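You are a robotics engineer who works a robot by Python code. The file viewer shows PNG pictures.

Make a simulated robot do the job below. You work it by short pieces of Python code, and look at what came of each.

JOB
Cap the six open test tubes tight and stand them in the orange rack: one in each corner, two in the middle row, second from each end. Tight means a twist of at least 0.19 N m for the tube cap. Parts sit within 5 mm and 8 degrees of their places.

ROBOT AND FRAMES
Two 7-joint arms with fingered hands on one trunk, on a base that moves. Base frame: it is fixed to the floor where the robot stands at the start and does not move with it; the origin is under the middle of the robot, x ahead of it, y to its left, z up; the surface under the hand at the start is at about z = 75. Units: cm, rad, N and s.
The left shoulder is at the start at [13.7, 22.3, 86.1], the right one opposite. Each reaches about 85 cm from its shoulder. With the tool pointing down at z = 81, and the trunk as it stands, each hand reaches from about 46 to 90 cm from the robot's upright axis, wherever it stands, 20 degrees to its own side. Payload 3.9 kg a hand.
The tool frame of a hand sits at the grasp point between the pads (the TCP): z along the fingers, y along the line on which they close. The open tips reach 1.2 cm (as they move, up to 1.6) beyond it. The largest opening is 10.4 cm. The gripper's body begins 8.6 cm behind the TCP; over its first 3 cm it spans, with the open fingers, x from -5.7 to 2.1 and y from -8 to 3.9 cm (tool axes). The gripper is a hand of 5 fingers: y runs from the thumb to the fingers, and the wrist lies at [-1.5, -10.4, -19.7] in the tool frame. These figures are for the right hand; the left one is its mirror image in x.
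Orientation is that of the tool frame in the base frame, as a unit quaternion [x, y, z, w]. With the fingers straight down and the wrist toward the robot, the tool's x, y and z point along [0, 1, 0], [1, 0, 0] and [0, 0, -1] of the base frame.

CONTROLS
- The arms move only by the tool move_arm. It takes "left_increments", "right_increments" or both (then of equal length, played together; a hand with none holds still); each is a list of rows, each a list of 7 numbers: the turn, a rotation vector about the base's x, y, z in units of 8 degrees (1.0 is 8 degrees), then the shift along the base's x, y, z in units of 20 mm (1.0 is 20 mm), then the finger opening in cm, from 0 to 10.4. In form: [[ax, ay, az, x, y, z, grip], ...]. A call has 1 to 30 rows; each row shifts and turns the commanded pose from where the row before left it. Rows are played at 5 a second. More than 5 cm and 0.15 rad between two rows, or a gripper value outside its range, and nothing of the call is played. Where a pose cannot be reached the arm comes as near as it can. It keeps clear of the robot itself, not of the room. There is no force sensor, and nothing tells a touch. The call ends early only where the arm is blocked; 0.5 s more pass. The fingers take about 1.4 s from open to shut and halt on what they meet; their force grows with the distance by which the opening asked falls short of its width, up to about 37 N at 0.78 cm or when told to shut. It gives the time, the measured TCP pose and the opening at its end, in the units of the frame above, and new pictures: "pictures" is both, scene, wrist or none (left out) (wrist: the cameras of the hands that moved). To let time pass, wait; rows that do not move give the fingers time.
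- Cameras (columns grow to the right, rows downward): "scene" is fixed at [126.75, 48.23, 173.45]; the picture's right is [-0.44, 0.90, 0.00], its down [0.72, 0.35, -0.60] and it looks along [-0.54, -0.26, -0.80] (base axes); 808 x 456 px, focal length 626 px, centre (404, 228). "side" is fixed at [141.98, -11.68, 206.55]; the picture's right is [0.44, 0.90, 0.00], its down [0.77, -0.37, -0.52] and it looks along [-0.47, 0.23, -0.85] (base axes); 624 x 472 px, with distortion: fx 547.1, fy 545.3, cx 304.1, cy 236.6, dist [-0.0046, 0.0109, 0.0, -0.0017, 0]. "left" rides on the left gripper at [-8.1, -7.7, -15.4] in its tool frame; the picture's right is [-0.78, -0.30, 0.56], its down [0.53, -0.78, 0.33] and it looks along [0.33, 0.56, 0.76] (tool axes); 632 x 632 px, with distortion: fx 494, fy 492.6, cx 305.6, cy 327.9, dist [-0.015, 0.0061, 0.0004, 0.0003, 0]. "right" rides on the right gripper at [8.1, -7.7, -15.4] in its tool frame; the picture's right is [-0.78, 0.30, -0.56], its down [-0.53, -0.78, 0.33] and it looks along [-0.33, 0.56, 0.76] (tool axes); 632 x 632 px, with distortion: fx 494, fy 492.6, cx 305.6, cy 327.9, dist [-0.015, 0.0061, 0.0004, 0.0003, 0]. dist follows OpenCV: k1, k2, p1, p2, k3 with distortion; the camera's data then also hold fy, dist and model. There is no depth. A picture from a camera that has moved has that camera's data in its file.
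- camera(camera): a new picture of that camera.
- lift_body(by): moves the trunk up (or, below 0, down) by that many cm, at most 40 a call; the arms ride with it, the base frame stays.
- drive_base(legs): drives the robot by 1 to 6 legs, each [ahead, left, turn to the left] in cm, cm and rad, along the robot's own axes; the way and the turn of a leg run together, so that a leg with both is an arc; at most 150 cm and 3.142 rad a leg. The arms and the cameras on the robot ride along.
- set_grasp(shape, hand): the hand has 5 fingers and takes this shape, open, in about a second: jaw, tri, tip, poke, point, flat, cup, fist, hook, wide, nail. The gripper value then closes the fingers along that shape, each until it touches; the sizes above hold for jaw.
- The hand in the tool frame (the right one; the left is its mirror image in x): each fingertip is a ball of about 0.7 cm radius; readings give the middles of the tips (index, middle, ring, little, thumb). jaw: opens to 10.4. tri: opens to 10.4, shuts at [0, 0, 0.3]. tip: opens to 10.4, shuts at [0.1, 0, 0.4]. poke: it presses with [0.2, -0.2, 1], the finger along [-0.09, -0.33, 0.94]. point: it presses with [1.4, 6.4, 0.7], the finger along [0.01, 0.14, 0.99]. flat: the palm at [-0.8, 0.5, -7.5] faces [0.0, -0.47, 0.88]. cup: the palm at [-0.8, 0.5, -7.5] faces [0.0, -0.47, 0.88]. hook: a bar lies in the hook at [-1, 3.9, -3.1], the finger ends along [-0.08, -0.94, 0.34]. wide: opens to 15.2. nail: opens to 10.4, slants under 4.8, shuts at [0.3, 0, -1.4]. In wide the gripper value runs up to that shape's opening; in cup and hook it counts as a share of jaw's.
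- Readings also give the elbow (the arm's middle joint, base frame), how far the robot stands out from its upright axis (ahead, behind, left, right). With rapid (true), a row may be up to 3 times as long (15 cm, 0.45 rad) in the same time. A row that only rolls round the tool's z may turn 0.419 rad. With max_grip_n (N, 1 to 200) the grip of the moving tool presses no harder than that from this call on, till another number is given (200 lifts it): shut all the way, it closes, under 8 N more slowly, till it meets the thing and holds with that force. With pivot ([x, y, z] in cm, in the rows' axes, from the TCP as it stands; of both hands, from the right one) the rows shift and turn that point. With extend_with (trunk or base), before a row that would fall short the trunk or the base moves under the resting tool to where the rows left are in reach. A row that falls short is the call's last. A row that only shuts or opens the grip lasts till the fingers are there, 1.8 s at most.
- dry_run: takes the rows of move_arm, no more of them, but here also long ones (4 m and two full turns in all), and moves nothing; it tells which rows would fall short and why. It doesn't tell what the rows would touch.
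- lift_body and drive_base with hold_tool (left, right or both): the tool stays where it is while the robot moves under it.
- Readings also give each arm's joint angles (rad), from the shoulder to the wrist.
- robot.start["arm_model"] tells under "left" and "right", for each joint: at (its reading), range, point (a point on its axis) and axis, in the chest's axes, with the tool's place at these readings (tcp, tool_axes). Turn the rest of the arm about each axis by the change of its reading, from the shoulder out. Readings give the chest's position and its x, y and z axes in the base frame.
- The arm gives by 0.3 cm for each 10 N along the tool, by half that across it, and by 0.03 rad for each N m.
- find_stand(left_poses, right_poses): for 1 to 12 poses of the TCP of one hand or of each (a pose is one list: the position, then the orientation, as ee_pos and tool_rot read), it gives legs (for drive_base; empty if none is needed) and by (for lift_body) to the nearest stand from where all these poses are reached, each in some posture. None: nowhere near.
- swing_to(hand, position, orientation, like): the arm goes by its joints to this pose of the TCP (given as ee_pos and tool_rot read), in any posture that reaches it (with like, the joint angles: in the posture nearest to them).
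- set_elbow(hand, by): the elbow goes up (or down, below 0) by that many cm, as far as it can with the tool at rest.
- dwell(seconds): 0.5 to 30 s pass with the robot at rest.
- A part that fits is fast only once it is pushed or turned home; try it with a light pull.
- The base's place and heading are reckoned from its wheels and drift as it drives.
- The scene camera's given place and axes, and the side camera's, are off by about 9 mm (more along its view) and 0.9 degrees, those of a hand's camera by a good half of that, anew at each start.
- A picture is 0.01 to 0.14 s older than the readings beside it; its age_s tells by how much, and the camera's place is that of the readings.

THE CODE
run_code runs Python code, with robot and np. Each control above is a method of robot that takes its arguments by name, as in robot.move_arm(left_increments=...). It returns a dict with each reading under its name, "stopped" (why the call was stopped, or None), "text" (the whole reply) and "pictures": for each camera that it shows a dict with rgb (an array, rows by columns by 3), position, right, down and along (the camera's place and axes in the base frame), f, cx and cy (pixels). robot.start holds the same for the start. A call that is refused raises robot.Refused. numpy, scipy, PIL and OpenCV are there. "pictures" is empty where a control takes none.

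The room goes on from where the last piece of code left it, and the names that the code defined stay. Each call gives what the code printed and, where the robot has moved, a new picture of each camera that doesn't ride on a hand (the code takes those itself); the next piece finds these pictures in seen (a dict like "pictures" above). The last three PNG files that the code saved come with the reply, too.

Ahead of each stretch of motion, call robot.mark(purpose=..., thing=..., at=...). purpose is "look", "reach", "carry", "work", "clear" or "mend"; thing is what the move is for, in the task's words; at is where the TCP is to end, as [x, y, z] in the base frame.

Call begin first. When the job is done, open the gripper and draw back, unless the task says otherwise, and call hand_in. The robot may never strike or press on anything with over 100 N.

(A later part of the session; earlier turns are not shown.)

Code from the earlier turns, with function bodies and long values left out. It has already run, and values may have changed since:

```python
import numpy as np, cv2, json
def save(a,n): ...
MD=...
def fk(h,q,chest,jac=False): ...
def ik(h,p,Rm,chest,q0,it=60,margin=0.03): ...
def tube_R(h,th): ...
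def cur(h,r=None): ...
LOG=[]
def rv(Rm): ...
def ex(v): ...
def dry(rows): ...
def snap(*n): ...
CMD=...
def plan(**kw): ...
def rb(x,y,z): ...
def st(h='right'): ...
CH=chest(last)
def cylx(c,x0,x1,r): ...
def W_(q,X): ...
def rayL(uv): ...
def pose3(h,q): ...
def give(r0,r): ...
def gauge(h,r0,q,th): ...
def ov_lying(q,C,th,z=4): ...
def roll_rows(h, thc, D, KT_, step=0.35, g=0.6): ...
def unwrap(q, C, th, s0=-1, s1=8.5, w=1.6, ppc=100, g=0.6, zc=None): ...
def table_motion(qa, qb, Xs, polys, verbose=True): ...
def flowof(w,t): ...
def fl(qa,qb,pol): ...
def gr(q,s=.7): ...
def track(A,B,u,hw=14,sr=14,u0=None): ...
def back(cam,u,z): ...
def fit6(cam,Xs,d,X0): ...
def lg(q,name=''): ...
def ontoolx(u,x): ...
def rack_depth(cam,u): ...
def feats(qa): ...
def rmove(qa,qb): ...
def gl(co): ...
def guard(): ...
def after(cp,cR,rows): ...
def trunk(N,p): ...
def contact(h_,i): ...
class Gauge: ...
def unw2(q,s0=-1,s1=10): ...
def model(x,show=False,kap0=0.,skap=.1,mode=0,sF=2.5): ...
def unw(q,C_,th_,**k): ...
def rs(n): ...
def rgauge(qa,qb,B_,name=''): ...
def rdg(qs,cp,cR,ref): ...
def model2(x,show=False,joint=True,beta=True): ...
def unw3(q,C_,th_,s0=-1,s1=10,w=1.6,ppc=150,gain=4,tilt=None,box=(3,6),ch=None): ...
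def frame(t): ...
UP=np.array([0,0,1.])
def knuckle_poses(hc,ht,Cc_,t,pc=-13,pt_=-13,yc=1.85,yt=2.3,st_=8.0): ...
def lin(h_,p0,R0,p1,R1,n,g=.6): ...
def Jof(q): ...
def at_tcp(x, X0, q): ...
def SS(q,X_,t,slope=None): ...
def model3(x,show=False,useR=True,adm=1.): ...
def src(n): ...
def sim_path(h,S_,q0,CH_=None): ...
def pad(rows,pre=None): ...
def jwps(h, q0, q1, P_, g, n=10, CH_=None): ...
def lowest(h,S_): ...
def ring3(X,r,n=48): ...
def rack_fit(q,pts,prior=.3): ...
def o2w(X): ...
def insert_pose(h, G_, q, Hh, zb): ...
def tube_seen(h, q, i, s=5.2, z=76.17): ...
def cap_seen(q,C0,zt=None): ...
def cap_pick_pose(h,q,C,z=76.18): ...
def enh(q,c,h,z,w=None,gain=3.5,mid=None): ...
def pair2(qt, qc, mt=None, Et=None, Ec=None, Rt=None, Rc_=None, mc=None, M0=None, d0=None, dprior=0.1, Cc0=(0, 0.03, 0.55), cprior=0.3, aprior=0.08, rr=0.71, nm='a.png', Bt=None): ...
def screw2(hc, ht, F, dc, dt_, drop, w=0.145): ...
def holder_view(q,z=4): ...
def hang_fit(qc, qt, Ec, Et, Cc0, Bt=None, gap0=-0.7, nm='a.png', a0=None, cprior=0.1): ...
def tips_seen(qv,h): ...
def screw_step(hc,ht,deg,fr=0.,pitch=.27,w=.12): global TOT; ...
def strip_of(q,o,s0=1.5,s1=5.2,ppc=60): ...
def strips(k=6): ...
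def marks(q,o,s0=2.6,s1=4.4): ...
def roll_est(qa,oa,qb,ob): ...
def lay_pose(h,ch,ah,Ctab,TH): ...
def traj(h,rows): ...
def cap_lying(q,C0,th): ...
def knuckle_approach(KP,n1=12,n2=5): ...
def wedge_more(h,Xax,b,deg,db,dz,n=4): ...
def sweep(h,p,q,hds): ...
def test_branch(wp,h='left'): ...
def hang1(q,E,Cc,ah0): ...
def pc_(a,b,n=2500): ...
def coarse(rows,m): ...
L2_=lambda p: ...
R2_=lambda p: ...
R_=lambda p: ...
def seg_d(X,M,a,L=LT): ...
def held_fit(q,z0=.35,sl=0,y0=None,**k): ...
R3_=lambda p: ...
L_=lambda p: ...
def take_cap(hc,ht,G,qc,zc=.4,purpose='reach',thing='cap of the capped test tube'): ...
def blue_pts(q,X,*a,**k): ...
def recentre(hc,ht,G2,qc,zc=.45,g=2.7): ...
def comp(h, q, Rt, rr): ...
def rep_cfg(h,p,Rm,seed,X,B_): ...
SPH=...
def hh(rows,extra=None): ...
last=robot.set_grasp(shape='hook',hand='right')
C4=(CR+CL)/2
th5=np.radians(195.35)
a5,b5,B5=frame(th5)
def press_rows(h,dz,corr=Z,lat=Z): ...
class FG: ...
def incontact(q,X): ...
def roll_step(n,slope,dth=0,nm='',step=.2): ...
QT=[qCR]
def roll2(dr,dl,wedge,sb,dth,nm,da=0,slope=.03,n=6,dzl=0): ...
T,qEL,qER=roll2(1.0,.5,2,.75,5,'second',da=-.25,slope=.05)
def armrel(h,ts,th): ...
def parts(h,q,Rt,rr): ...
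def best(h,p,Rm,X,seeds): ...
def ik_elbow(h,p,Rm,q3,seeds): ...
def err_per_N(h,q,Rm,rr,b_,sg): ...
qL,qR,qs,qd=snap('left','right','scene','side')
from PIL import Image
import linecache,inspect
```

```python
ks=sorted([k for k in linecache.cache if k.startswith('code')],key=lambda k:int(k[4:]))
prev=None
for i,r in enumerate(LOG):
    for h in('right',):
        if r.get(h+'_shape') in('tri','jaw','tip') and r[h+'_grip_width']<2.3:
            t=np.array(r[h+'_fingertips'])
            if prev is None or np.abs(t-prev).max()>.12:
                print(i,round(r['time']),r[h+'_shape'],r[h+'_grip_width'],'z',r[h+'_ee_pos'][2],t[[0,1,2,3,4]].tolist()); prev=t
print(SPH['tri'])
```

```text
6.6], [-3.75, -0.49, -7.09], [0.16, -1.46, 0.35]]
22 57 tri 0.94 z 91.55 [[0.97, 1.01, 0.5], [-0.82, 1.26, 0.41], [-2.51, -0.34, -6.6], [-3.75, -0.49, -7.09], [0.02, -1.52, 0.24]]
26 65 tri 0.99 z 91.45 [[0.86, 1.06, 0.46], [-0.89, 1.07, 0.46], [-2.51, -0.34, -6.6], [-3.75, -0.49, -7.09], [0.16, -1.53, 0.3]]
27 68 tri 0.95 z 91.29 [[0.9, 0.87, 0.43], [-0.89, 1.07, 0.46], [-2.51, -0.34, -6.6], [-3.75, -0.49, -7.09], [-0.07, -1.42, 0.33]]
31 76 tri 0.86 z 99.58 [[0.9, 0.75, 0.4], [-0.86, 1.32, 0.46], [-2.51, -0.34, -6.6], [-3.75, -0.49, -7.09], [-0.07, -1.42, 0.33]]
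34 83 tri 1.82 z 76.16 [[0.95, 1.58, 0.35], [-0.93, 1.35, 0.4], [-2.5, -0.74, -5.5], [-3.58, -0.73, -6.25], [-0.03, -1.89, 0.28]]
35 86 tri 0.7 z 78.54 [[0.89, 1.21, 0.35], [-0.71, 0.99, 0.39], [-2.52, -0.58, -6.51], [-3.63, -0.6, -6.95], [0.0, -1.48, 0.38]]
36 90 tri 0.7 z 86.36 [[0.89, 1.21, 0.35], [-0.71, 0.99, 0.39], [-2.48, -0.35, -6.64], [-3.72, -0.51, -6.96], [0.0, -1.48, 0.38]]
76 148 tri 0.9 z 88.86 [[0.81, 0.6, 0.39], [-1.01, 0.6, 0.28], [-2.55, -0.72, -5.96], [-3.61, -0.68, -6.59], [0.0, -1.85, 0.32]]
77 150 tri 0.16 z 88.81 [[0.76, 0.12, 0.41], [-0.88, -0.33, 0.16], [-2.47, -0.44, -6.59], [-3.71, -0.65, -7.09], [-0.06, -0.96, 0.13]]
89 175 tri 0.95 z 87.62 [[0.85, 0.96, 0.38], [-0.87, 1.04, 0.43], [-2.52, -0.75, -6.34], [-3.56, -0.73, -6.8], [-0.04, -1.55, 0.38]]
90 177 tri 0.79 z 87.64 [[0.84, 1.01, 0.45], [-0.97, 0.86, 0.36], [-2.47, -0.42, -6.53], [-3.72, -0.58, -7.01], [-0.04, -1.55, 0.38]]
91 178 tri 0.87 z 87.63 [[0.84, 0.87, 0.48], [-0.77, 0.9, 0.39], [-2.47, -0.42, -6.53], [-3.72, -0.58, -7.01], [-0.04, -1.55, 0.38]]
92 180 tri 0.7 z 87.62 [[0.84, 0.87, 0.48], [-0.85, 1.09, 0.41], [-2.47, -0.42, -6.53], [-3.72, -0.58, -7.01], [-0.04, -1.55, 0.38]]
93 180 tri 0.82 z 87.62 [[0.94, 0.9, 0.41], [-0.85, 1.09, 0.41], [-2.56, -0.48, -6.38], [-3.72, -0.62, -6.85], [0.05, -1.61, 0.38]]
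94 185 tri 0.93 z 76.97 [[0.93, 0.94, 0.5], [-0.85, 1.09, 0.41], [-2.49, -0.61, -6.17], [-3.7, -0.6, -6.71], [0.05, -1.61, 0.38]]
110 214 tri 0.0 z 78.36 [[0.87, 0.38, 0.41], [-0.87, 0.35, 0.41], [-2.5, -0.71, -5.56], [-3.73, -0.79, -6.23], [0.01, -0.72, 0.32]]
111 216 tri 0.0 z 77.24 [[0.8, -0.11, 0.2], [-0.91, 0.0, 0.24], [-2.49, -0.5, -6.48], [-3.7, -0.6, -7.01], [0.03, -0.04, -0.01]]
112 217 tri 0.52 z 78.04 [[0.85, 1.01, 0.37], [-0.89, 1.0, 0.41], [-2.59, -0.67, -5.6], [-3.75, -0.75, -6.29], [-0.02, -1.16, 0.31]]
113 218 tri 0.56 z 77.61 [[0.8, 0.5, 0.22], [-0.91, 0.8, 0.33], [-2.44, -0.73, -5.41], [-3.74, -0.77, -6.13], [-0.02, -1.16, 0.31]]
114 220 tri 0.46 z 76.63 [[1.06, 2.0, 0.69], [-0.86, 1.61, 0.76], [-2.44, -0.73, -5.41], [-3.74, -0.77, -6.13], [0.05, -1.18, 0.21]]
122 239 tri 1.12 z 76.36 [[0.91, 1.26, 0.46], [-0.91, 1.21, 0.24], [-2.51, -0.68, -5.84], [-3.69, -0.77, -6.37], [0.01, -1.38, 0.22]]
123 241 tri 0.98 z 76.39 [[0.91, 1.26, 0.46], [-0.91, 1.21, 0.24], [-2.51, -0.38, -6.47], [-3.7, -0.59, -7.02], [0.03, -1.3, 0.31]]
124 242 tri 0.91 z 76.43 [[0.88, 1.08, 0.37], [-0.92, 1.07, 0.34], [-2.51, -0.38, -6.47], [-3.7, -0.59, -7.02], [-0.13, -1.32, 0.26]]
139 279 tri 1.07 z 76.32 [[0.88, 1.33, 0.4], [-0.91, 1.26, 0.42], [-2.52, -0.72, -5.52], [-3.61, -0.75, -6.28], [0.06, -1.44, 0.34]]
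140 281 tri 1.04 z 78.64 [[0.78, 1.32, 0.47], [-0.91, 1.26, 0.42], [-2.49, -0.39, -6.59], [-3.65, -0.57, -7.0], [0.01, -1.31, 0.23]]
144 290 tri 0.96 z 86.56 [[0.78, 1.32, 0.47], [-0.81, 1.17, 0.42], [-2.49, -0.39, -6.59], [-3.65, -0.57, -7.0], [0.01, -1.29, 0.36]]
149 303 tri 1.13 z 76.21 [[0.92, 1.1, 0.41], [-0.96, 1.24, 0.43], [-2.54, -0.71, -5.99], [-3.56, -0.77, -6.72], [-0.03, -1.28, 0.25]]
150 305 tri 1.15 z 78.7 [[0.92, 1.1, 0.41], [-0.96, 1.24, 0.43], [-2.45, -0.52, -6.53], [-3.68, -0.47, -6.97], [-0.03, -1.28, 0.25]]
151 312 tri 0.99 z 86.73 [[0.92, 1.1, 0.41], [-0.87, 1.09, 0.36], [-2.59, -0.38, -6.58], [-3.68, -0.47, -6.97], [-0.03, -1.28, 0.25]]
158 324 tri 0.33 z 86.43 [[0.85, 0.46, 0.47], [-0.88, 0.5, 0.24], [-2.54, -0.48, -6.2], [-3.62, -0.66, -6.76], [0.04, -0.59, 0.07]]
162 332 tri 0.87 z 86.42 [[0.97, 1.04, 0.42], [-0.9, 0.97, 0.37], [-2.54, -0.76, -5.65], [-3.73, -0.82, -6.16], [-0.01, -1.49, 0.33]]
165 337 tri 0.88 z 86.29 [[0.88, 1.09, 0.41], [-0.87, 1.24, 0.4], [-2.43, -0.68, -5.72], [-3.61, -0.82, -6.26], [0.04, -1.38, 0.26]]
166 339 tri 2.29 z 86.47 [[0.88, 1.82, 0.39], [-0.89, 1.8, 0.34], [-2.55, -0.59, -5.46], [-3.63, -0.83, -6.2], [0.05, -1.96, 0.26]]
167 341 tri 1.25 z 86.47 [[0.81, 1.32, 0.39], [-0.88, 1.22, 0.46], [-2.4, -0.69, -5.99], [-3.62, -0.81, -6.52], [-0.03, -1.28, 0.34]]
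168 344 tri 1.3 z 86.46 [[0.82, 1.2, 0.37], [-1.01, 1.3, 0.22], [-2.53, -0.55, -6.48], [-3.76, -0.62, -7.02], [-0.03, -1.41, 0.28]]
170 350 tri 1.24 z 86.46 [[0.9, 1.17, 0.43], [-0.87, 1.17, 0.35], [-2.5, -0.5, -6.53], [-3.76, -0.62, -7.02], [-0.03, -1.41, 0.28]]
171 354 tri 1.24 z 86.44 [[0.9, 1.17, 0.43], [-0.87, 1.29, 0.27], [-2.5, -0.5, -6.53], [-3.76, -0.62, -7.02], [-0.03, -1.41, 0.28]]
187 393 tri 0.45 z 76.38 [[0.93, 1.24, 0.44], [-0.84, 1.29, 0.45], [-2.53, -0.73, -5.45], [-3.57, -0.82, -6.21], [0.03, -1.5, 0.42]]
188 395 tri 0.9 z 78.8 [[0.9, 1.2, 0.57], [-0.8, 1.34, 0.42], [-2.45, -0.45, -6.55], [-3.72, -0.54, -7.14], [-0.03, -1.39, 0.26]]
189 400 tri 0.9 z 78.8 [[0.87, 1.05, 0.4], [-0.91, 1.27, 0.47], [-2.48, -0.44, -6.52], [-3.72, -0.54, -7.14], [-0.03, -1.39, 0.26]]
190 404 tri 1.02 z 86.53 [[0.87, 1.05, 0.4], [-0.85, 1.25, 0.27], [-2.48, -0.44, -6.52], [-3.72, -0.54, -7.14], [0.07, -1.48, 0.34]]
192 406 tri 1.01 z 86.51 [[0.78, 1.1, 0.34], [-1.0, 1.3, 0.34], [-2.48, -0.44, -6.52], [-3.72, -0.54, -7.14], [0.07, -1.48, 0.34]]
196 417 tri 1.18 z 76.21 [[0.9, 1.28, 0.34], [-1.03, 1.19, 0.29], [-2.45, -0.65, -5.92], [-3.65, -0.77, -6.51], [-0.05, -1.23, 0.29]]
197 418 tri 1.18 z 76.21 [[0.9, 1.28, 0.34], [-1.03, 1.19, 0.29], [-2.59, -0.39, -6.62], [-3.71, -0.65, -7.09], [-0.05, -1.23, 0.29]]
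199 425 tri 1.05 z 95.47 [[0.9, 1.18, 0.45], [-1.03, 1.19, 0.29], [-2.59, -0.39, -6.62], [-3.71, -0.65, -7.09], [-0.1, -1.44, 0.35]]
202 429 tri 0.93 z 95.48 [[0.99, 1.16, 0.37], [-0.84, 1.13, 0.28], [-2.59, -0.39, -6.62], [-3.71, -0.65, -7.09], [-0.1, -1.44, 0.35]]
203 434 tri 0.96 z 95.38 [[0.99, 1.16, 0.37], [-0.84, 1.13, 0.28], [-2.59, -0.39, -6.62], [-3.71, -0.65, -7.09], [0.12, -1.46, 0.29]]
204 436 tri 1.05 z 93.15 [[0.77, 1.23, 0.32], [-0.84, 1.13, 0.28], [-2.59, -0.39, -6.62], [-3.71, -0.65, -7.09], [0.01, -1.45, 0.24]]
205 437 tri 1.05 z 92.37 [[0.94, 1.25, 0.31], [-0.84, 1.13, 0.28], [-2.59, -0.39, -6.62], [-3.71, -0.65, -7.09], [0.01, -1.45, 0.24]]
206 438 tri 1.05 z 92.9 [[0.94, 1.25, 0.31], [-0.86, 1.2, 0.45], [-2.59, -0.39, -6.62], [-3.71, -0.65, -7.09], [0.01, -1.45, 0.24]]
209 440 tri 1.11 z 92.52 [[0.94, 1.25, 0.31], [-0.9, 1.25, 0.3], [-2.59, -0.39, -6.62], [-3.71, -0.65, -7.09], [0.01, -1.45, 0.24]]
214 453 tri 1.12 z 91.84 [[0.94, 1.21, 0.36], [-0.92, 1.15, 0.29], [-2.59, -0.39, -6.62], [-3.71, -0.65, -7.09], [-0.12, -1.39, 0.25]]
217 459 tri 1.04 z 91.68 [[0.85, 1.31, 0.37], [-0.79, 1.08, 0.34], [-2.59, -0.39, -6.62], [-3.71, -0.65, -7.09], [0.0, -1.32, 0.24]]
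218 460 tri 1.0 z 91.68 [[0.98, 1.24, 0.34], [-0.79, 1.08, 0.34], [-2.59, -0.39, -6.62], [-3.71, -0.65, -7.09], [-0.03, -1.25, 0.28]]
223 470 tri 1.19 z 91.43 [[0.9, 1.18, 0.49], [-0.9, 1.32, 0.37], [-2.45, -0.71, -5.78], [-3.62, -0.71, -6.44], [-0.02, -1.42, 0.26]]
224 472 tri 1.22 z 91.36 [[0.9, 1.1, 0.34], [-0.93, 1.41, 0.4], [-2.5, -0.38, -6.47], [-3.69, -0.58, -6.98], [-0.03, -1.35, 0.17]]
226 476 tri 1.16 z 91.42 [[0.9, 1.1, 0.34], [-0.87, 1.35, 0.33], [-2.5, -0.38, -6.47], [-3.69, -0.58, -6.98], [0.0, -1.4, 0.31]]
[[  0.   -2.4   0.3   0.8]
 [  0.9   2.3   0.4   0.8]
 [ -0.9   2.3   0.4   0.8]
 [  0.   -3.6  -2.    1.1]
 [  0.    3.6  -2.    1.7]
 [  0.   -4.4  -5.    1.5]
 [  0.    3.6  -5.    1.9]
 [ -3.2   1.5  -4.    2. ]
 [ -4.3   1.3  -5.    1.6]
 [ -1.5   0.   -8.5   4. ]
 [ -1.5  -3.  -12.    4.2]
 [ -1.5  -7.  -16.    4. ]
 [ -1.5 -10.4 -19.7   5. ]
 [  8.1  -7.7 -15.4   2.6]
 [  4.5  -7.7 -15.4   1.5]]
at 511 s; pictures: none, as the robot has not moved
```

```python
for i in range(104,122):
    r=LOG[i]; print(i,round(r['time'],1),r['stopped'],'| R',r.get('right_shape'),r['right_ee_pos'],r['right_grip_width'],np.array(r['right_fingertips'])[[0,1,4]].tolist(),'| L',r.get('left_shape'),r['left_ee_pos'],r['left_grip_width'])
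print(ks)
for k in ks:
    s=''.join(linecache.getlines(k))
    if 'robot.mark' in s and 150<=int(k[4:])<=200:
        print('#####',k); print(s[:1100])
```

```text
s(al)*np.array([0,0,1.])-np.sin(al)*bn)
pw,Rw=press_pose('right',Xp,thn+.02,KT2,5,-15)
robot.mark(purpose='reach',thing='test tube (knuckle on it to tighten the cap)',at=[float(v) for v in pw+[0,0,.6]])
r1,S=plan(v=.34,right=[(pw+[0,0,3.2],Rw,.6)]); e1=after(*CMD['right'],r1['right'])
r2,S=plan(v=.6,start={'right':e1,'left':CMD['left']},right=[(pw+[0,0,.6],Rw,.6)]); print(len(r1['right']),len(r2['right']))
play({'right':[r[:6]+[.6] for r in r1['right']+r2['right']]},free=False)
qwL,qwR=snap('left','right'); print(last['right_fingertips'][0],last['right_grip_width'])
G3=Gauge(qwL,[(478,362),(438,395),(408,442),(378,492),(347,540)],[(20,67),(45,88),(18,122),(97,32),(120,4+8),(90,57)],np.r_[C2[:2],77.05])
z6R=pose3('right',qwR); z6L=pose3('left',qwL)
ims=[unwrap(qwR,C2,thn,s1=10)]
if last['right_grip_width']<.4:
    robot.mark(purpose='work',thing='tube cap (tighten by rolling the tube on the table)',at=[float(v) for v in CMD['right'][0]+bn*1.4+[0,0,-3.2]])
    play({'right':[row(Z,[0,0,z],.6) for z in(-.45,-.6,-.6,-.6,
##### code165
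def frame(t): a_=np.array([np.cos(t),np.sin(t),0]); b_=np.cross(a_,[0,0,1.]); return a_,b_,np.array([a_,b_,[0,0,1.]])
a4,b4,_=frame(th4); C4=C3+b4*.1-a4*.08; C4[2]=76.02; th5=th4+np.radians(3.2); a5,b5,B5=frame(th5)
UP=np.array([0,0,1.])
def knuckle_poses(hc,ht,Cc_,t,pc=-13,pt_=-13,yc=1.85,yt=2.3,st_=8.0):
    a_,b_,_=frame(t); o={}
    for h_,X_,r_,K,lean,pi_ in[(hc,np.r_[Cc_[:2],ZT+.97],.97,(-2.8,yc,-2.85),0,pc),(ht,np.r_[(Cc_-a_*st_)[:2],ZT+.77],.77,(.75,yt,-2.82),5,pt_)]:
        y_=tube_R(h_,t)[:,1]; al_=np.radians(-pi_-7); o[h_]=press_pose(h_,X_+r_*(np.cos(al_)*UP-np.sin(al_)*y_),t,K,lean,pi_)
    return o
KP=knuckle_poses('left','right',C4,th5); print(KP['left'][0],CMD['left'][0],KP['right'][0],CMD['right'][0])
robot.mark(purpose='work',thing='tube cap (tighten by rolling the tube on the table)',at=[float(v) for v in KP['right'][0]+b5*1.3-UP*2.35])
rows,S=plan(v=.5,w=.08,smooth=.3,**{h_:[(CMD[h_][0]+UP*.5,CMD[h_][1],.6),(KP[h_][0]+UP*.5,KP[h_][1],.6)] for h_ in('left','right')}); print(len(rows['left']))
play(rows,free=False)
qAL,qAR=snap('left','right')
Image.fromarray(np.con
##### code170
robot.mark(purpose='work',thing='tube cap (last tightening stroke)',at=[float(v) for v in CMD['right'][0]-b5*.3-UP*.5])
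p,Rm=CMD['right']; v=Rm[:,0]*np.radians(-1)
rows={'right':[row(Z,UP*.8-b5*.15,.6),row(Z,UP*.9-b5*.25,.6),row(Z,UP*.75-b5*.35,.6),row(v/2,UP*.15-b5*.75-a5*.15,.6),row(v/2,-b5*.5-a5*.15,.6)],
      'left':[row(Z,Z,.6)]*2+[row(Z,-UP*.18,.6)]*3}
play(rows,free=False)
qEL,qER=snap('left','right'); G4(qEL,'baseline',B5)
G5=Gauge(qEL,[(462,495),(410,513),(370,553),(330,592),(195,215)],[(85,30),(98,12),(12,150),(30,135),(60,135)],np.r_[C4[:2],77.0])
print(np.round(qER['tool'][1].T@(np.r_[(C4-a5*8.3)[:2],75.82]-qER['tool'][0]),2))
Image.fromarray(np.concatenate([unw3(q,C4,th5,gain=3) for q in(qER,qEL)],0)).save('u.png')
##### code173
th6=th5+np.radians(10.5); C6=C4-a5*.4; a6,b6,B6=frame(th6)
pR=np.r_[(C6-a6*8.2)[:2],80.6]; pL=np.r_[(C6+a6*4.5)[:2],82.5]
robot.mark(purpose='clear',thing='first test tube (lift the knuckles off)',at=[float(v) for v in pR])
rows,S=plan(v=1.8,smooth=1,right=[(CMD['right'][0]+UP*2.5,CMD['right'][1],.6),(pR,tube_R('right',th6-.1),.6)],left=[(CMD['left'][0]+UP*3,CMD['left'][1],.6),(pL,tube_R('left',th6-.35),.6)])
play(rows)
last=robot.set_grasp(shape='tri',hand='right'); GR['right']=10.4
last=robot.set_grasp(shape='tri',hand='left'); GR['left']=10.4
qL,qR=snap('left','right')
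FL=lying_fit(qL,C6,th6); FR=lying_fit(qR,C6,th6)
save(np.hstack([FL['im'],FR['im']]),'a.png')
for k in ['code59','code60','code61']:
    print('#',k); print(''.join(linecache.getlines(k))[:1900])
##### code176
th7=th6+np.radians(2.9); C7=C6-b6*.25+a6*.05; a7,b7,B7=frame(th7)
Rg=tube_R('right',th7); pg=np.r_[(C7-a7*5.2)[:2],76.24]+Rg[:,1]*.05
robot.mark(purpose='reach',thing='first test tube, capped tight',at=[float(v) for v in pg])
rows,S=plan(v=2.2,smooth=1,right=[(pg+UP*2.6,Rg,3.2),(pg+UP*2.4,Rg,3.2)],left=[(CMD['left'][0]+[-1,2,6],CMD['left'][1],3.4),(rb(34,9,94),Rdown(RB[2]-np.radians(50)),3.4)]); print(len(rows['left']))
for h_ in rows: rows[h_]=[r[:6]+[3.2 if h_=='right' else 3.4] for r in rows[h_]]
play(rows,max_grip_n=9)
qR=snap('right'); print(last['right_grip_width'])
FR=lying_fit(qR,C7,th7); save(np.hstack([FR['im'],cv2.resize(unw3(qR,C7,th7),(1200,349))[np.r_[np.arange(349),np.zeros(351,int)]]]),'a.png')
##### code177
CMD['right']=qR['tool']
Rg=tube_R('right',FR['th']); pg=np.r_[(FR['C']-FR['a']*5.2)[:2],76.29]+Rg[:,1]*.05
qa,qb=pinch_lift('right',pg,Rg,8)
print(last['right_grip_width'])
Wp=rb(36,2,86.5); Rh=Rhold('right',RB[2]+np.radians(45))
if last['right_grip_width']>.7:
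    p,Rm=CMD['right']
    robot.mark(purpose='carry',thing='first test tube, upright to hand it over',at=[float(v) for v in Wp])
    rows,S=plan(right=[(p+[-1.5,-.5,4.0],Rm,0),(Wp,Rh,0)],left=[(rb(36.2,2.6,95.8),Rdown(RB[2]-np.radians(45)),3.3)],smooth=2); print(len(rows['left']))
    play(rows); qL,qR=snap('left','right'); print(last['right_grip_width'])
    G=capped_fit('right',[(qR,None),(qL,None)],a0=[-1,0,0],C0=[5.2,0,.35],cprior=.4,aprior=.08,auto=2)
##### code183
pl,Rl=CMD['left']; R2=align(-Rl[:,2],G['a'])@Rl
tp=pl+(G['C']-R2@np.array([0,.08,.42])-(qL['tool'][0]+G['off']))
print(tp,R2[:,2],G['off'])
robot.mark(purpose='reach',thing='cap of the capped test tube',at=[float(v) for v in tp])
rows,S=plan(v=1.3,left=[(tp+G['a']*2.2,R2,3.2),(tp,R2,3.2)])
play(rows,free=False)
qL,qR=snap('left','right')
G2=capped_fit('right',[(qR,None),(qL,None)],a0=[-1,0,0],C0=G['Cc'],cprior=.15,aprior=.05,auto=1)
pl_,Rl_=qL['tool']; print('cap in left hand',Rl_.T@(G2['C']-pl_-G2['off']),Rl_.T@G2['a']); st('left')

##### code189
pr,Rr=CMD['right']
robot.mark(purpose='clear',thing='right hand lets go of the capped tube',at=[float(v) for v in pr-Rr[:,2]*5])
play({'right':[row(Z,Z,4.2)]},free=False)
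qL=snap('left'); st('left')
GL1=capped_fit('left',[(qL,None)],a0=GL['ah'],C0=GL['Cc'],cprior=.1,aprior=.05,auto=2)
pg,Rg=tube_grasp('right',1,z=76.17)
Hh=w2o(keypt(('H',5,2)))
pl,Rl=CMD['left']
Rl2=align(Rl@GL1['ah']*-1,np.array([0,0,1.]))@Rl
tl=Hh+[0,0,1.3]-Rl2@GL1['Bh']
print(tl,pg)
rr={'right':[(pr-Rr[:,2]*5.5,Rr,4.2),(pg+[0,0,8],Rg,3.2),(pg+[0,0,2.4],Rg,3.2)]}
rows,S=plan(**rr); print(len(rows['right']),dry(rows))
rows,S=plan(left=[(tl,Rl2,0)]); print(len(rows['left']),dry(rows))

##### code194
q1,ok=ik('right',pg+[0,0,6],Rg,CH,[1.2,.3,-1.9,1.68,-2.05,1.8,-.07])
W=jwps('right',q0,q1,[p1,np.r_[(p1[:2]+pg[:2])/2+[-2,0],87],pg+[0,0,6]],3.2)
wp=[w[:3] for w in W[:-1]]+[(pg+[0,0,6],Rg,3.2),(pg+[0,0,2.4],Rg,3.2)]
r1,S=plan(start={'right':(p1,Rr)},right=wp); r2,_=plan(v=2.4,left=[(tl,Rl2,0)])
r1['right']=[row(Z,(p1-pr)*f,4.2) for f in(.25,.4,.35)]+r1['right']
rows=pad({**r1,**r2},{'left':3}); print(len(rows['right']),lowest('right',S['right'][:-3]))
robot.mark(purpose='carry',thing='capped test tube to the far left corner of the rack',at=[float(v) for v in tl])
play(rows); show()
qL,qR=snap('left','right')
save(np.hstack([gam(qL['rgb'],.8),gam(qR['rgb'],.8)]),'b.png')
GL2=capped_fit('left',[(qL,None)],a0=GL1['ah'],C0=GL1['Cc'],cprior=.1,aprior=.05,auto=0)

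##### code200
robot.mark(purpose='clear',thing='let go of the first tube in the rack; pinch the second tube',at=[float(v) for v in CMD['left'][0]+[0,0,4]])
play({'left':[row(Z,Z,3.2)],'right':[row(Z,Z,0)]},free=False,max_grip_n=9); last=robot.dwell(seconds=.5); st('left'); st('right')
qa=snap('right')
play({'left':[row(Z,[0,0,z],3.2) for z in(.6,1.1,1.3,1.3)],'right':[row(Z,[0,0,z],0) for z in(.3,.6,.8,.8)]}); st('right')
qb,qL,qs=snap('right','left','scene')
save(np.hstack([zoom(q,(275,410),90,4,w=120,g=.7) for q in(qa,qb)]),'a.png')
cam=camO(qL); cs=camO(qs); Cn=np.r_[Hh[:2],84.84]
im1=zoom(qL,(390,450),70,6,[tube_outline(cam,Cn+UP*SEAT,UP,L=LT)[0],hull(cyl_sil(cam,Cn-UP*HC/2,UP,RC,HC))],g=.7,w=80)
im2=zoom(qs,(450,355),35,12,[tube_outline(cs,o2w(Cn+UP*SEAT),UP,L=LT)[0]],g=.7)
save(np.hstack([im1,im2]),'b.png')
at 511 s; pictures: none, as the robot has not moved
```

```python
for i in range(100,118):
    r=LOG[i]; print(i,round(r['time'],1),r['stopped'] and r['stopped'][:20],'| R',r.get('right_shape'),r['right_ee_pos'],r['right_grip_width'],np.array(r['right_fingertips'])[[0,1,4]].tolist(),'| L',r.get('left_shape'),r['left_ee_pos'],r['left_grip_width'])
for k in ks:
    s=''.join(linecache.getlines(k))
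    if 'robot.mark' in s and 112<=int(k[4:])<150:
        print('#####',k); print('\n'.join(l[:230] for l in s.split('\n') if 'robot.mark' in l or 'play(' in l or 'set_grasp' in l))
```

```text
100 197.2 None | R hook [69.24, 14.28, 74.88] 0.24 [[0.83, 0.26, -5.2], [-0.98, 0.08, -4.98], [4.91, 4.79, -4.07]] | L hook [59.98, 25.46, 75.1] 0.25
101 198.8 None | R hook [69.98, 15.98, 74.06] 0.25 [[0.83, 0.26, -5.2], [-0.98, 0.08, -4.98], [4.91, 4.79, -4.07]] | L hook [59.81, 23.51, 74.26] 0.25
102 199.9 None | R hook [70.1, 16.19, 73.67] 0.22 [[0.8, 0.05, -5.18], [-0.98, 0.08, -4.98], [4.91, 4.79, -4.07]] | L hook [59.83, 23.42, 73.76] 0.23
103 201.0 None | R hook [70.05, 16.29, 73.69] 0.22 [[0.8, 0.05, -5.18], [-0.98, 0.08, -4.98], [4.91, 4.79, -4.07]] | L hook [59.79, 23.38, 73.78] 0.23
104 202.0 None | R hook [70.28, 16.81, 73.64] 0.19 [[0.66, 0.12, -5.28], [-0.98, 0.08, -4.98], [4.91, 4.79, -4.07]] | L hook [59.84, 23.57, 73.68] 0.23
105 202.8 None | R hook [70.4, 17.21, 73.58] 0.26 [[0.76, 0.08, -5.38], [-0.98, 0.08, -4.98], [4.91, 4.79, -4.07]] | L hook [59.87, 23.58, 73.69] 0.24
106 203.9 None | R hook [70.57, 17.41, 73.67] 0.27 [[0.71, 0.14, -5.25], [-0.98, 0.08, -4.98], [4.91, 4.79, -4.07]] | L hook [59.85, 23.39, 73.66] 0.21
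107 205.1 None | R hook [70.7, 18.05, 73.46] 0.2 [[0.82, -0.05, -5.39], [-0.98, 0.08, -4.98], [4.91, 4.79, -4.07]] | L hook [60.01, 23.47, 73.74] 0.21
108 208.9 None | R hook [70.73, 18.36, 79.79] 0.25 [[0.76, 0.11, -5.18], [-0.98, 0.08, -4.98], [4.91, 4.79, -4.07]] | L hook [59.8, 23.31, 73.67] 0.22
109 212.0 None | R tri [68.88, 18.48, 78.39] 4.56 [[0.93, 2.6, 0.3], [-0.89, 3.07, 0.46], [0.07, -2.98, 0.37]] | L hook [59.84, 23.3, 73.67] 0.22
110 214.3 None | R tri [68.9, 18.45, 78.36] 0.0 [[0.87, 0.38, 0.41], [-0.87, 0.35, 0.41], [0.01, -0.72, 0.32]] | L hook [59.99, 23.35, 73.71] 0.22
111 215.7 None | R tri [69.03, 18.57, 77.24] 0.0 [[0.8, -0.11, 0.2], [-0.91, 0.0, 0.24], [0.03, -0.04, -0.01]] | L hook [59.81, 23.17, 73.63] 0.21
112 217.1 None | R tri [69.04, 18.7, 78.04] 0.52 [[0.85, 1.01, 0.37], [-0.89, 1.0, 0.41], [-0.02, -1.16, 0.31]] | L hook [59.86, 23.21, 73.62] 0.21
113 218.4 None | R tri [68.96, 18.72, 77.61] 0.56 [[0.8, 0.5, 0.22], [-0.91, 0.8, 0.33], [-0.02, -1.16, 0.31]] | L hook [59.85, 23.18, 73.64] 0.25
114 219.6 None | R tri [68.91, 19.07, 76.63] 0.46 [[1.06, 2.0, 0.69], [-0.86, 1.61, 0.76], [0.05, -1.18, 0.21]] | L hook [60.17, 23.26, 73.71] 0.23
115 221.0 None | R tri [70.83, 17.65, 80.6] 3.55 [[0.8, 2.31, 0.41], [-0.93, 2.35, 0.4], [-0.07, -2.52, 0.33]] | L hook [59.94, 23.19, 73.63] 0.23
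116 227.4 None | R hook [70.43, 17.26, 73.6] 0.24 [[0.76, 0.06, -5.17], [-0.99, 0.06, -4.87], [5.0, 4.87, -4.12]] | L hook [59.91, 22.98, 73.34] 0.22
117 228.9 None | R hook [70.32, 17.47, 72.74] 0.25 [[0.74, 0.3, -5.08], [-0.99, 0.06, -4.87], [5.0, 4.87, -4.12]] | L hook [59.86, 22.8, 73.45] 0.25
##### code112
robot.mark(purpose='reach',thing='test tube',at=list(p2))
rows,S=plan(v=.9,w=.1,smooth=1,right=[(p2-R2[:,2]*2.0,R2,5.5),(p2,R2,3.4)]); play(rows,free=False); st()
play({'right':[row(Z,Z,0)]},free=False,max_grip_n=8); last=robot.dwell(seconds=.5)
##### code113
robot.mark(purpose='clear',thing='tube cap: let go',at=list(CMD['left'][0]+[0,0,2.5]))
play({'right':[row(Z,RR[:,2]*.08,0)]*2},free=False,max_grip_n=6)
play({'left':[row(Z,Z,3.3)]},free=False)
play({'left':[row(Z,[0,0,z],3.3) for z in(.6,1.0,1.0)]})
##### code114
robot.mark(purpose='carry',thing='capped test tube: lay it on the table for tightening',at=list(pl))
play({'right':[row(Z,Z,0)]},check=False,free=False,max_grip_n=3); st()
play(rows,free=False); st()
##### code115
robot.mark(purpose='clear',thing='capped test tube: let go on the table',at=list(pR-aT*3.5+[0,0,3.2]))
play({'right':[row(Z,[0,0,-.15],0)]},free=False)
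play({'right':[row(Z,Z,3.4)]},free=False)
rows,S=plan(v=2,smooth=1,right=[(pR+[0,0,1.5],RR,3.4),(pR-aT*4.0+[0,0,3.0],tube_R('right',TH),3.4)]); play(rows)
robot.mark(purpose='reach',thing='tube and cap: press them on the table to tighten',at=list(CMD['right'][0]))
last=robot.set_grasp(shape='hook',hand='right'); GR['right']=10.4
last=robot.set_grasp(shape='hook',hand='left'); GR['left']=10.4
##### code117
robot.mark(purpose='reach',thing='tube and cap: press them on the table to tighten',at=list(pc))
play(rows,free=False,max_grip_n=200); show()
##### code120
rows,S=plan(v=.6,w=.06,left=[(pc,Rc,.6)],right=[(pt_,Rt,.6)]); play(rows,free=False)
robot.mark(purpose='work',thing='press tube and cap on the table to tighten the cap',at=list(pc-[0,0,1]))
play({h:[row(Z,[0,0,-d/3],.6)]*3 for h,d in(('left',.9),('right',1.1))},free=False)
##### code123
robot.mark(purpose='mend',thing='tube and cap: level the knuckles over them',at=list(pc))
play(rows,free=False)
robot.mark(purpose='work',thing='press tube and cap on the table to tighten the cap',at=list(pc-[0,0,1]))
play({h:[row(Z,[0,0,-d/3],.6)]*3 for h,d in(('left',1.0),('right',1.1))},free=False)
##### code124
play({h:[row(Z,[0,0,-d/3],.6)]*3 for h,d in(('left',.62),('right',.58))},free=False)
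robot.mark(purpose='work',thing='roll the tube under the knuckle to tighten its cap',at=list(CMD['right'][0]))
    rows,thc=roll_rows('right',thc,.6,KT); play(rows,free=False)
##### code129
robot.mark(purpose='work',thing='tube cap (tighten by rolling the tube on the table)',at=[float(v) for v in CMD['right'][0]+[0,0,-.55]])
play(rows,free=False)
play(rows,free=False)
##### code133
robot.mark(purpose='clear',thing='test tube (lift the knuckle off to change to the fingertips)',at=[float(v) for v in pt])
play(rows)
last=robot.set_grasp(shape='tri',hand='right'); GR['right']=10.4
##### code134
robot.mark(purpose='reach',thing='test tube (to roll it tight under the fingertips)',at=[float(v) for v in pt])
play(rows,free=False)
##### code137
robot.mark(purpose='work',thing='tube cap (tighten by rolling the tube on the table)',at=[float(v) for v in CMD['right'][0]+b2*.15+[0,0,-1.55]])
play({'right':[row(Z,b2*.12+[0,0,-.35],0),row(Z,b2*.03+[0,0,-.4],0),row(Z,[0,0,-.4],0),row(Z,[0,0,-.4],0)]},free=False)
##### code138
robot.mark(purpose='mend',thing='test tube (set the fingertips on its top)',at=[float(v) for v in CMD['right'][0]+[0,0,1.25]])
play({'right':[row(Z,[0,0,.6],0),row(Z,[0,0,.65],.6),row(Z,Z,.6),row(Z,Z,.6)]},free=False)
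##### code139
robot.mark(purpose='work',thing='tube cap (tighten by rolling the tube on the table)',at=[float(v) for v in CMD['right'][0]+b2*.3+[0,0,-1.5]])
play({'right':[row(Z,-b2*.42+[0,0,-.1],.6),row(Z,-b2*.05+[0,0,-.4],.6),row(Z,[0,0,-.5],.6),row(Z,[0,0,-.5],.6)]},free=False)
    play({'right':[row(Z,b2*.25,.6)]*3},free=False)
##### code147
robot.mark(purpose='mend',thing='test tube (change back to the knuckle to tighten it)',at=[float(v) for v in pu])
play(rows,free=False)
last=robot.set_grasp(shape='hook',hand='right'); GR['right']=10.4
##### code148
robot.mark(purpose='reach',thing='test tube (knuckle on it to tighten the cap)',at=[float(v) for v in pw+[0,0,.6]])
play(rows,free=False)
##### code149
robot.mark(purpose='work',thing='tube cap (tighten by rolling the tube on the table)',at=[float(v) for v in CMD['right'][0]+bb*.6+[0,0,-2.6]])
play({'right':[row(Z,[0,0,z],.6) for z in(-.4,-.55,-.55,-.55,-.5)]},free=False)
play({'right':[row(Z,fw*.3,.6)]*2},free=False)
at 511 s; pictures: none, as the robot has not moved
```

```python
def stiff_scan(X,TH_,pt_=-10,pc=-11,verbose=True):
    a_,b_,B_=frame(TH_); K_=knuckle_poses('left','right',X,TH_,yt=2.45,st_=8.3,pt_=pt_,pc=pc); o={}
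    for h,Xc,sg in(('left',np.r_[X[:2],77.05],-1),('right',np.r_[(X-a_*8.3)[:2],76.6],1)):
        p,Rm=K_[h]; r=[]
        seeds=[last[h+'_joint angles'],[.8,.7,-1.9,1.7,1.5,-.6,-.9],[.8,.7,-1.9,1.5,-1.5,1.0,1.8],[.8,.7,-1.9,1.5,1.5,-1.0,-1.3]]
        for q3 in np.arange(-2.6,-.1,.3):
            q=ik_elbow(h,p,Rm,q3,seeds)
            if q is not None: r.append((err_per_N(h,q,Rm,Xc-p,b_,sg),q))
        o[h]=r
        if verbose:
            for e,q in r: print('  ',h,'%.3f'%e,np.round(q,2))
    return o
for X,t in((np.array([61.85,20.6,76.09]),202),(rb(18,-6,76.09),175)):
    print(X,t); stiff_scan(X,np.radians(t))
```

```text
[61.85 20.6  76.09] 202
   left 0.452 [ 1.46  0.42 -2.52  1.81  1.92  0.24 -0.69]
   left 0.431 [ 1.33  0.55 -2.3   1.81 -0.6  -0.08  1.7 ]
   left 0.509 [ 1.12  0.67 -2.    1.81  1.16 -0.18 -0.23]
   left 0.524 [ 0.89  0.72 -1.7   1.81  1.26 -0.37 -0.48]
   left 0.538 [ 0.67  0.71 -1.4   1.81  1.25 -0.54 -0.61]
   left 0.544 [ 0.44  0.66 -1.1   1.81  1.2  -0.73 -0.73]
   left 0.542 [ 0.24  0.53 -0.8   1.81  1.12 -0.93 -0.85]
   left 0.540 [ 0.06  0.32 -0.5   1.81  0.99 -1.18 -1.01]
   left 0.550 [-0.05  0.02 -0.2   1.81  0.8  -1.45 -1.23]
   right 0.481 [ 1.47  0.18 -2.52  1.24  0.46  0.45  0.78]
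   right 0.489 [ 1.38  0.28 -2.3   1.24 -0.03  0.42  1.11]
   right 0.516 [ 1.23  0.37 -2.    1.24 -0.63  0.48  1.51]
   right 0.555 [ 1.06  0.41 -1.7   1.24 -1.05  0.61  1.73]
   right 0.589 [ 0.89  0.41 -1.4   1.24 -1.35  0.76  1.83]
   right 0.613 [ 0.73  0.36 -1.1   1.24 -1.59  0.94  1.85]
   right 0.626 [ 0.58  0.26 -0.8   1.24 -1.82  1.12  1.82]
   right 0.631 [ 0.47  0.11 -0.5   1.24 -2.06  1.31  1.74]
   right 0.631 [ 0.4  -0.08 -0.2   1.24 -2.33  1.48  1.62]
[48.49  8.98 76.09] 175
   left 0.387 [ 1.38  0.18 -2.52  1.95 -0.75 -0.19  1.76]
   left 0.454 [ 1.23  0.35 -2.3   1.95  0.63 -0.17  0.22]
   left 0.483 [ 0.99  0.49 -2.    1.95  1.11 -0.39 -0.45]
   left 0.516 [ 0.73  0.56 -1.7   1.95  1.15 -0.62 -0.67]
   left 0.547 [ 0.48  0.55 -1.4   1.95  1.12 -0.83 -0.82]
   left 0.566 [ 0.23  0.48 -1.1   1.95  1.06 -1.05 -0.96]
   left 0.572 [-0.01  0.32 -0.8   1.95  0.95 -1.29 -1.13]
   left 0.566 [-0.22  0.05 -0.5   1.95  0.76 -1.57 -1.37]
   left 0.550 [-0.36 -0.34 -0.2   1.95  0.43 -1.83 -1.74]
   right 0.404 [ 1.34  0.78 -2.52  2.06 -0.75 -0.47  1.73]
   right 0.405 [ 1.19  0.89 -2.3   2.06 -0.54 -0.37  1.4 ]
   right 0.434 [ 0.96  0.98 -2.    2.06 -0.15 -0.31  0.89]
   right 0.472 [ 0.71  1.02 -1.7   2.06  0.24 -0.31  0.4 ]
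   right 0.490 [ 0.46  1.02 -1.4   2.07  0.54 -0.37  0.01]
   right 0.486 [ 0.22  0.97 -1.1   2.06 -2.4   0.46  2.85]
   right 0.469 [-0.01  0.87 -0.8   2.06 -2.28  0.59  2.6 ]
   right 0.453 [-0.21  0.68 -0.5   2.06 -2.22  0.79  2.35]
   right 0.457 [-0.34  0.37 -0.2   2.06 -2.24  1.08  2.08]
at 511 s; pictures: none, as the robot has not moved
```

```python
def stiff_scan(X,TH_,pt_=-10,pc=-11,verbose=True):
    a_,b_,B_=frame(TH_); K_=knuckle_poses('left','right',X,TH_,yt=2.45,st_=8.3,pt_=pt_,pc=pc); o={}
    for h,Xc,sg in(('left',np.r_[X[:2],77.05],1),('right',np.r_[(X-a_*8.3)[:2],76.6],-1)):
        p,Rm=K_[h]; r=[]
        seeds=[last[h+'_joint angles'],[.8,.7,-1.9,1.7,1.5,-.6,-.9],[.8,.7,-1.9,1.5,-1.5,1.0,1.8],[.8,.7,-1.9,1.5,1.5,-1.0,-1.3]]
        for q3 in np.arange(-2.3,-.4,.3):
            q=ik_elbow(h,p,Rm,q3,seeds)
            if q is not None: r.append((err_per_N(h,q,Rm,Xc-p,b_,sg),q))
        o[h]=r
        if verbose:
            for e,q in r: print('  ',h,'%.3f'%e,np.round(q,2))
    return o
for X,t in((np.array([61.85,20.6,76.09]),202),(rb(18,-6,76.09),175)):
    print(X,t); stiff_scan(X,np.radians(t))
```

```text
[61.85 20.6  76.09] 202
   left 0.383 [ 1.33  0.55 -2.3   1.81 -0.6  -0.08  1.7 ]
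   left 0.413 [ 1.12  0.67 -2.    1.81  1.16 -0.18 -0.23]
   left 0.417 [ 0.89  0.72 -1.7   1.81  1.26 -0.37 -0.48]
   left 0.420 [ 0.67  0.71 -1.4   1.81  1.25 -0.54 -0.61]
   left 0.421 [ 0.44  0.66 -1.1   1.81  1.2  -0.73 -0.73]
   left 0.420 [ 0.24  0.53 -0.8   1.81  1.12 -0.93 -0.85]
   left 0.418 [ 0.06  0.32 -0.5   1.81  0.99 -1.18 -1.01]
   right 0.418 [ 1.38  0.28 -2.3   1.24 -0.03  0.42  1.11]
   right 0.428 [ 1.23  0.37 -2.    1.24 -0.63  0.48  1.51]
   right 0.440 [ 1.06  0.41 -1.7   1.24 -1.05  0.61  1.73]
   right 0.448 [ 0.89  0.41 -1.4   1.24 -1.35  0.76  1.83]
   right 0.453 [ 0.73  0.36 -1.1   1.24 -1.59  0.94  1.85]
   right 0.454 [ 0.58  0.26 -0.8   1.24 -1.82  1.12  1.82]
   right 0.451 [ 0.47  0.11 -0.5   1.24 -2.06  1.31  1.74]
[48.49  8.98 76.09] 175
   left 0.380 [ 1.23  0.35 -2.3   1.95  0.63 -0.17  0.22]
   left 0.392 [ 0.99  0.49 -2.    1.95  1.11 -0.39 -0.45]
   left 0.402 [ 0.73  0.56 -1.7   1.95  1.15 -0.62 -0.67]
   left 0.415 [ 0.48  0.55 -1.4   1.95  1.12 -0.83 -0.82]
   left 0.426 [ 0.23  0.48 -1.1   1.95  1.06 -1.05 -0.96]
   left 0.434 [-0.01  0.32 -0.8   1.95  0.95 -1.29 -1.13]
   left 0.436 [-0.22  0.05 -0.5   1.95  0.76 -1.57 -1.37]
   right 0.352 [ 1.19  0.89 -2.3   2.06 -0.54 -0.37  1.4 ]
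   right 0.361 [ 0.96  0.98 -2.    2.06 -0.15 -0.31  0.89]
   right 0.373 [ 0.71  1.02 -1.7   2.06  0.24 -0.31  0.4 ]
   right 0.381 [ 0.46  1.02 -1.4   2.07  0.54 -0.37  0.01]
   right 0.382 [ 0.22  0.97 -1.1   2.06 -2.4   0.46  2.85]
   right 0.380 [-0.01  0.87 -0.8   2.06 -2.28  0.59  2.6 ]
   right 0.378 [-0.21  0.68 -0.5   2.06 -2.22  0.79  2.35]
at 511 s; pictures: none, as the robot has not moved
```

```python
print(MD['right']['rg'].T)
XN=rb(18,-6,76.09); THN=np.radians(175); aN,bN,BN=frame(THN)
KN=knuckle_poses('left','right',XN,THN,yt=2.65,st_=8.3,pt_=-10,pc=-11)
th7=np.radians(202); a7,b7,_=frame(th7)
pW=KN['right'][0]+UP*9-bN*9+aN*-2; RW=KN['right'][1]
qW=ik_elbow('right',pW,RW,-2.2,[[1.1,.9,-2.2,2.0,-.4,-.35,1.2]]); print(pW,qW)
pr,Rr=cur('right'); p1=pr+UP*11+b7*.3
q1,ok=ik('right',p1,Rr,CH,last['right_joint angles']); print(q1,ok)
pl,Rl=cur('left'); pl1=pl+UP*7
SL=pl1+(SPH['tri']*[-1,1,1,1])[:,:3]@Rl.T
for t in np.linspace(0,1,11):
    p,Rm,ps=fk('right',q1*(1-t)+qW*t,CH); SR=p+SPH['tri'][:,:3]@Rm.T
    print('%.1f'%t,np.round(p,1),np.round(Rm[:,2],2),'low',np.round((SR[:,2]-SPH['tri'][:,3]).min(),1),'hh',np.round((np.linalg.norm(SL[:,None]-SR[None],axis=2)-SPH['tri'][:,3:]-SPH['tri'][:,3]).min(),1),'elbow',np.round(ps[3],0))
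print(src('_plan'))
```

```text
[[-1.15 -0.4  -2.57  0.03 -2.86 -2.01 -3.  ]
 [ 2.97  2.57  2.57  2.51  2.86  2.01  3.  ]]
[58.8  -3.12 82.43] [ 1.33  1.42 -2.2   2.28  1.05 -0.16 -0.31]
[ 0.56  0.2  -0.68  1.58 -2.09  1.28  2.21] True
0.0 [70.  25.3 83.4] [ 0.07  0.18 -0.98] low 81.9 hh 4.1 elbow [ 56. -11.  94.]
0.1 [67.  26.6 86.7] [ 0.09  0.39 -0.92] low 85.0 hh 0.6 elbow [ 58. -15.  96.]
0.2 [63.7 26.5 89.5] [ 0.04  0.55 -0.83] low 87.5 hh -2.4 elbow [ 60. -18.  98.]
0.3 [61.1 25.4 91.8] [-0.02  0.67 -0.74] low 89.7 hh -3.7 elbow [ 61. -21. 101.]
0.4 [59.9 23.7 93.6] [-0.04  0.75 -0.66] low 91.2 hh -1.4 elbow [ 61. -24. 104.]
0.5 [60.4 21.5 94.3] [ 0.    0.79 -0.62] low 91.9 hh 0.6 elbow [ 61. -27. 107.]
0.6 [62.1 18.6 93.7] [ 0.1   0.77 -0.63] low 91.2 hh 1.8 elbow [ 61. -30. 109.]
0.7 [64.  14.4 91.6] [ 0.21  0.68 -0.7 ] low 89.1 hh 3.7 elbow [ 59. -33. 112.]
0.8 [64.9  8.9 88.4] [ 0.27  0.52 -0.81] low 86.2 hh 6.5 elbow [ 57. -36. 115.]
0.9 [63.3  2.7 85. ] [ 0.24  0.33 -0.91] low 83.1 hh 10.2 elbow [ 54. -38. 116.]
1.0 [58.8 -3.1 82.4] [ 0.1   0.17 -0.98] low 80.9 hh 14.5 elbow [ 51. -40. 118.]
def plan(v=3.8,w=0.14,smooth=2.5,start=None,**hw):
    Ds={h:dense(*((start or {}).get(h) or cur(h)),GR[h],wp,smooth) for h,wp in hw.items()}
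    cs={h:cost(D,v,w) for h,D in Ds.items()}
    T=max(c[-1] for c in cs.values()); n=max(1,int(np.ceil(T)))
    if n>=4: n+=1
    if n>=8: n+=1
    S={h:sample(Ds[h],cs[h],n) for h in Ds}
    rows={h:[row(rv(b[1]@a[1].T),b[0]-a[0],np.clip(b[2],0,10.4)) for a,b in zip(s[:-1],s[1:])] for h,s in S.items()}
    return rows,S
at 511 s; pictures: none, as the robot has not moved
```

```python
pr,Rr=CMD['right']; pl,Rl=CMD['left']
print(pr,pl,cur('right')[0],cur('left')[0])
RL_=tube_R('left',th7); pLh=np.r_[(np.array([61.85,20.6,0])-a7*2.0)[:2],80.8]
pRh=np.array([73.0,17.0,84.5]); RRh=tube_R('right',np.radians(190))@ex(np.array([np.radians(-8),0,0]))
rows,S=plan(v=2.0,smooth=1,right=[(pr+UP*2.2+b7*.1,Rr,.6),(pr+UP*6.5,Rr,.6),(pRh,RRh,.6)],left=[(pl+UP*.4,Rl,.6),(pl+UP*2.6,Rl,.6),(pl+UP*5.5,Rl,.6),(pLh,RL_,.6)])
print(len(rows['left']),hh(rows),dry(rows)); print(np.round([s[0] for s in S['right']],1)); print(np.round([s[0] for s in S['left']],1))
print(np.round(sim_path('right',S['right'],last['right_joint angles'])[-1],2))
```

```text
[70.14 24.69 71.16] [58.52 20.83 71.34] [70.09 25.05 72.41] [58.76 20.72 73.46]
11 [3.4 3.5 3.5 3.6 3.7 4.  3.6 2.8 2.  1.5 1.4 1.4] every row is in reach
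[[70.1 24.7 71.2]
 [70.1 24.7 72.1]
 [70.1 24.8 73.8]
 [70.1 24.7 75.6]
 [70.2 24.6 77.4]
 [70.6 23.5 78.7]
 [71.1 22.2 79.9]
 [71.5 20.9 81. ]
 [72.  19.6 82.2]
 [72.5 18.3 83.3]
 [72.8 17.4 84.1]
 [73.  17.  84.5]]
[[58.5 20.8 71.3]
 [58.5 20.8 72. ]
 [58.5 20.8 73.2]
 [58.5 20.8 74.5]
 [58.5 20.8 75.7]
 [58.8 20.9 76.9]
 [59.7 21.  77.7]
 [60.7 21.1 78.5]
 [61.7 21.1 79.3]
 [62.7 21.2 80. ]
 [63.4 21.3 80.5]
 [63.7 21.3 80.8]]
[ 0.55  0.35 -0.55  1.61 -1.96  1.38  2.26  1.  ]
at 511 s; pictures: scene, side
```

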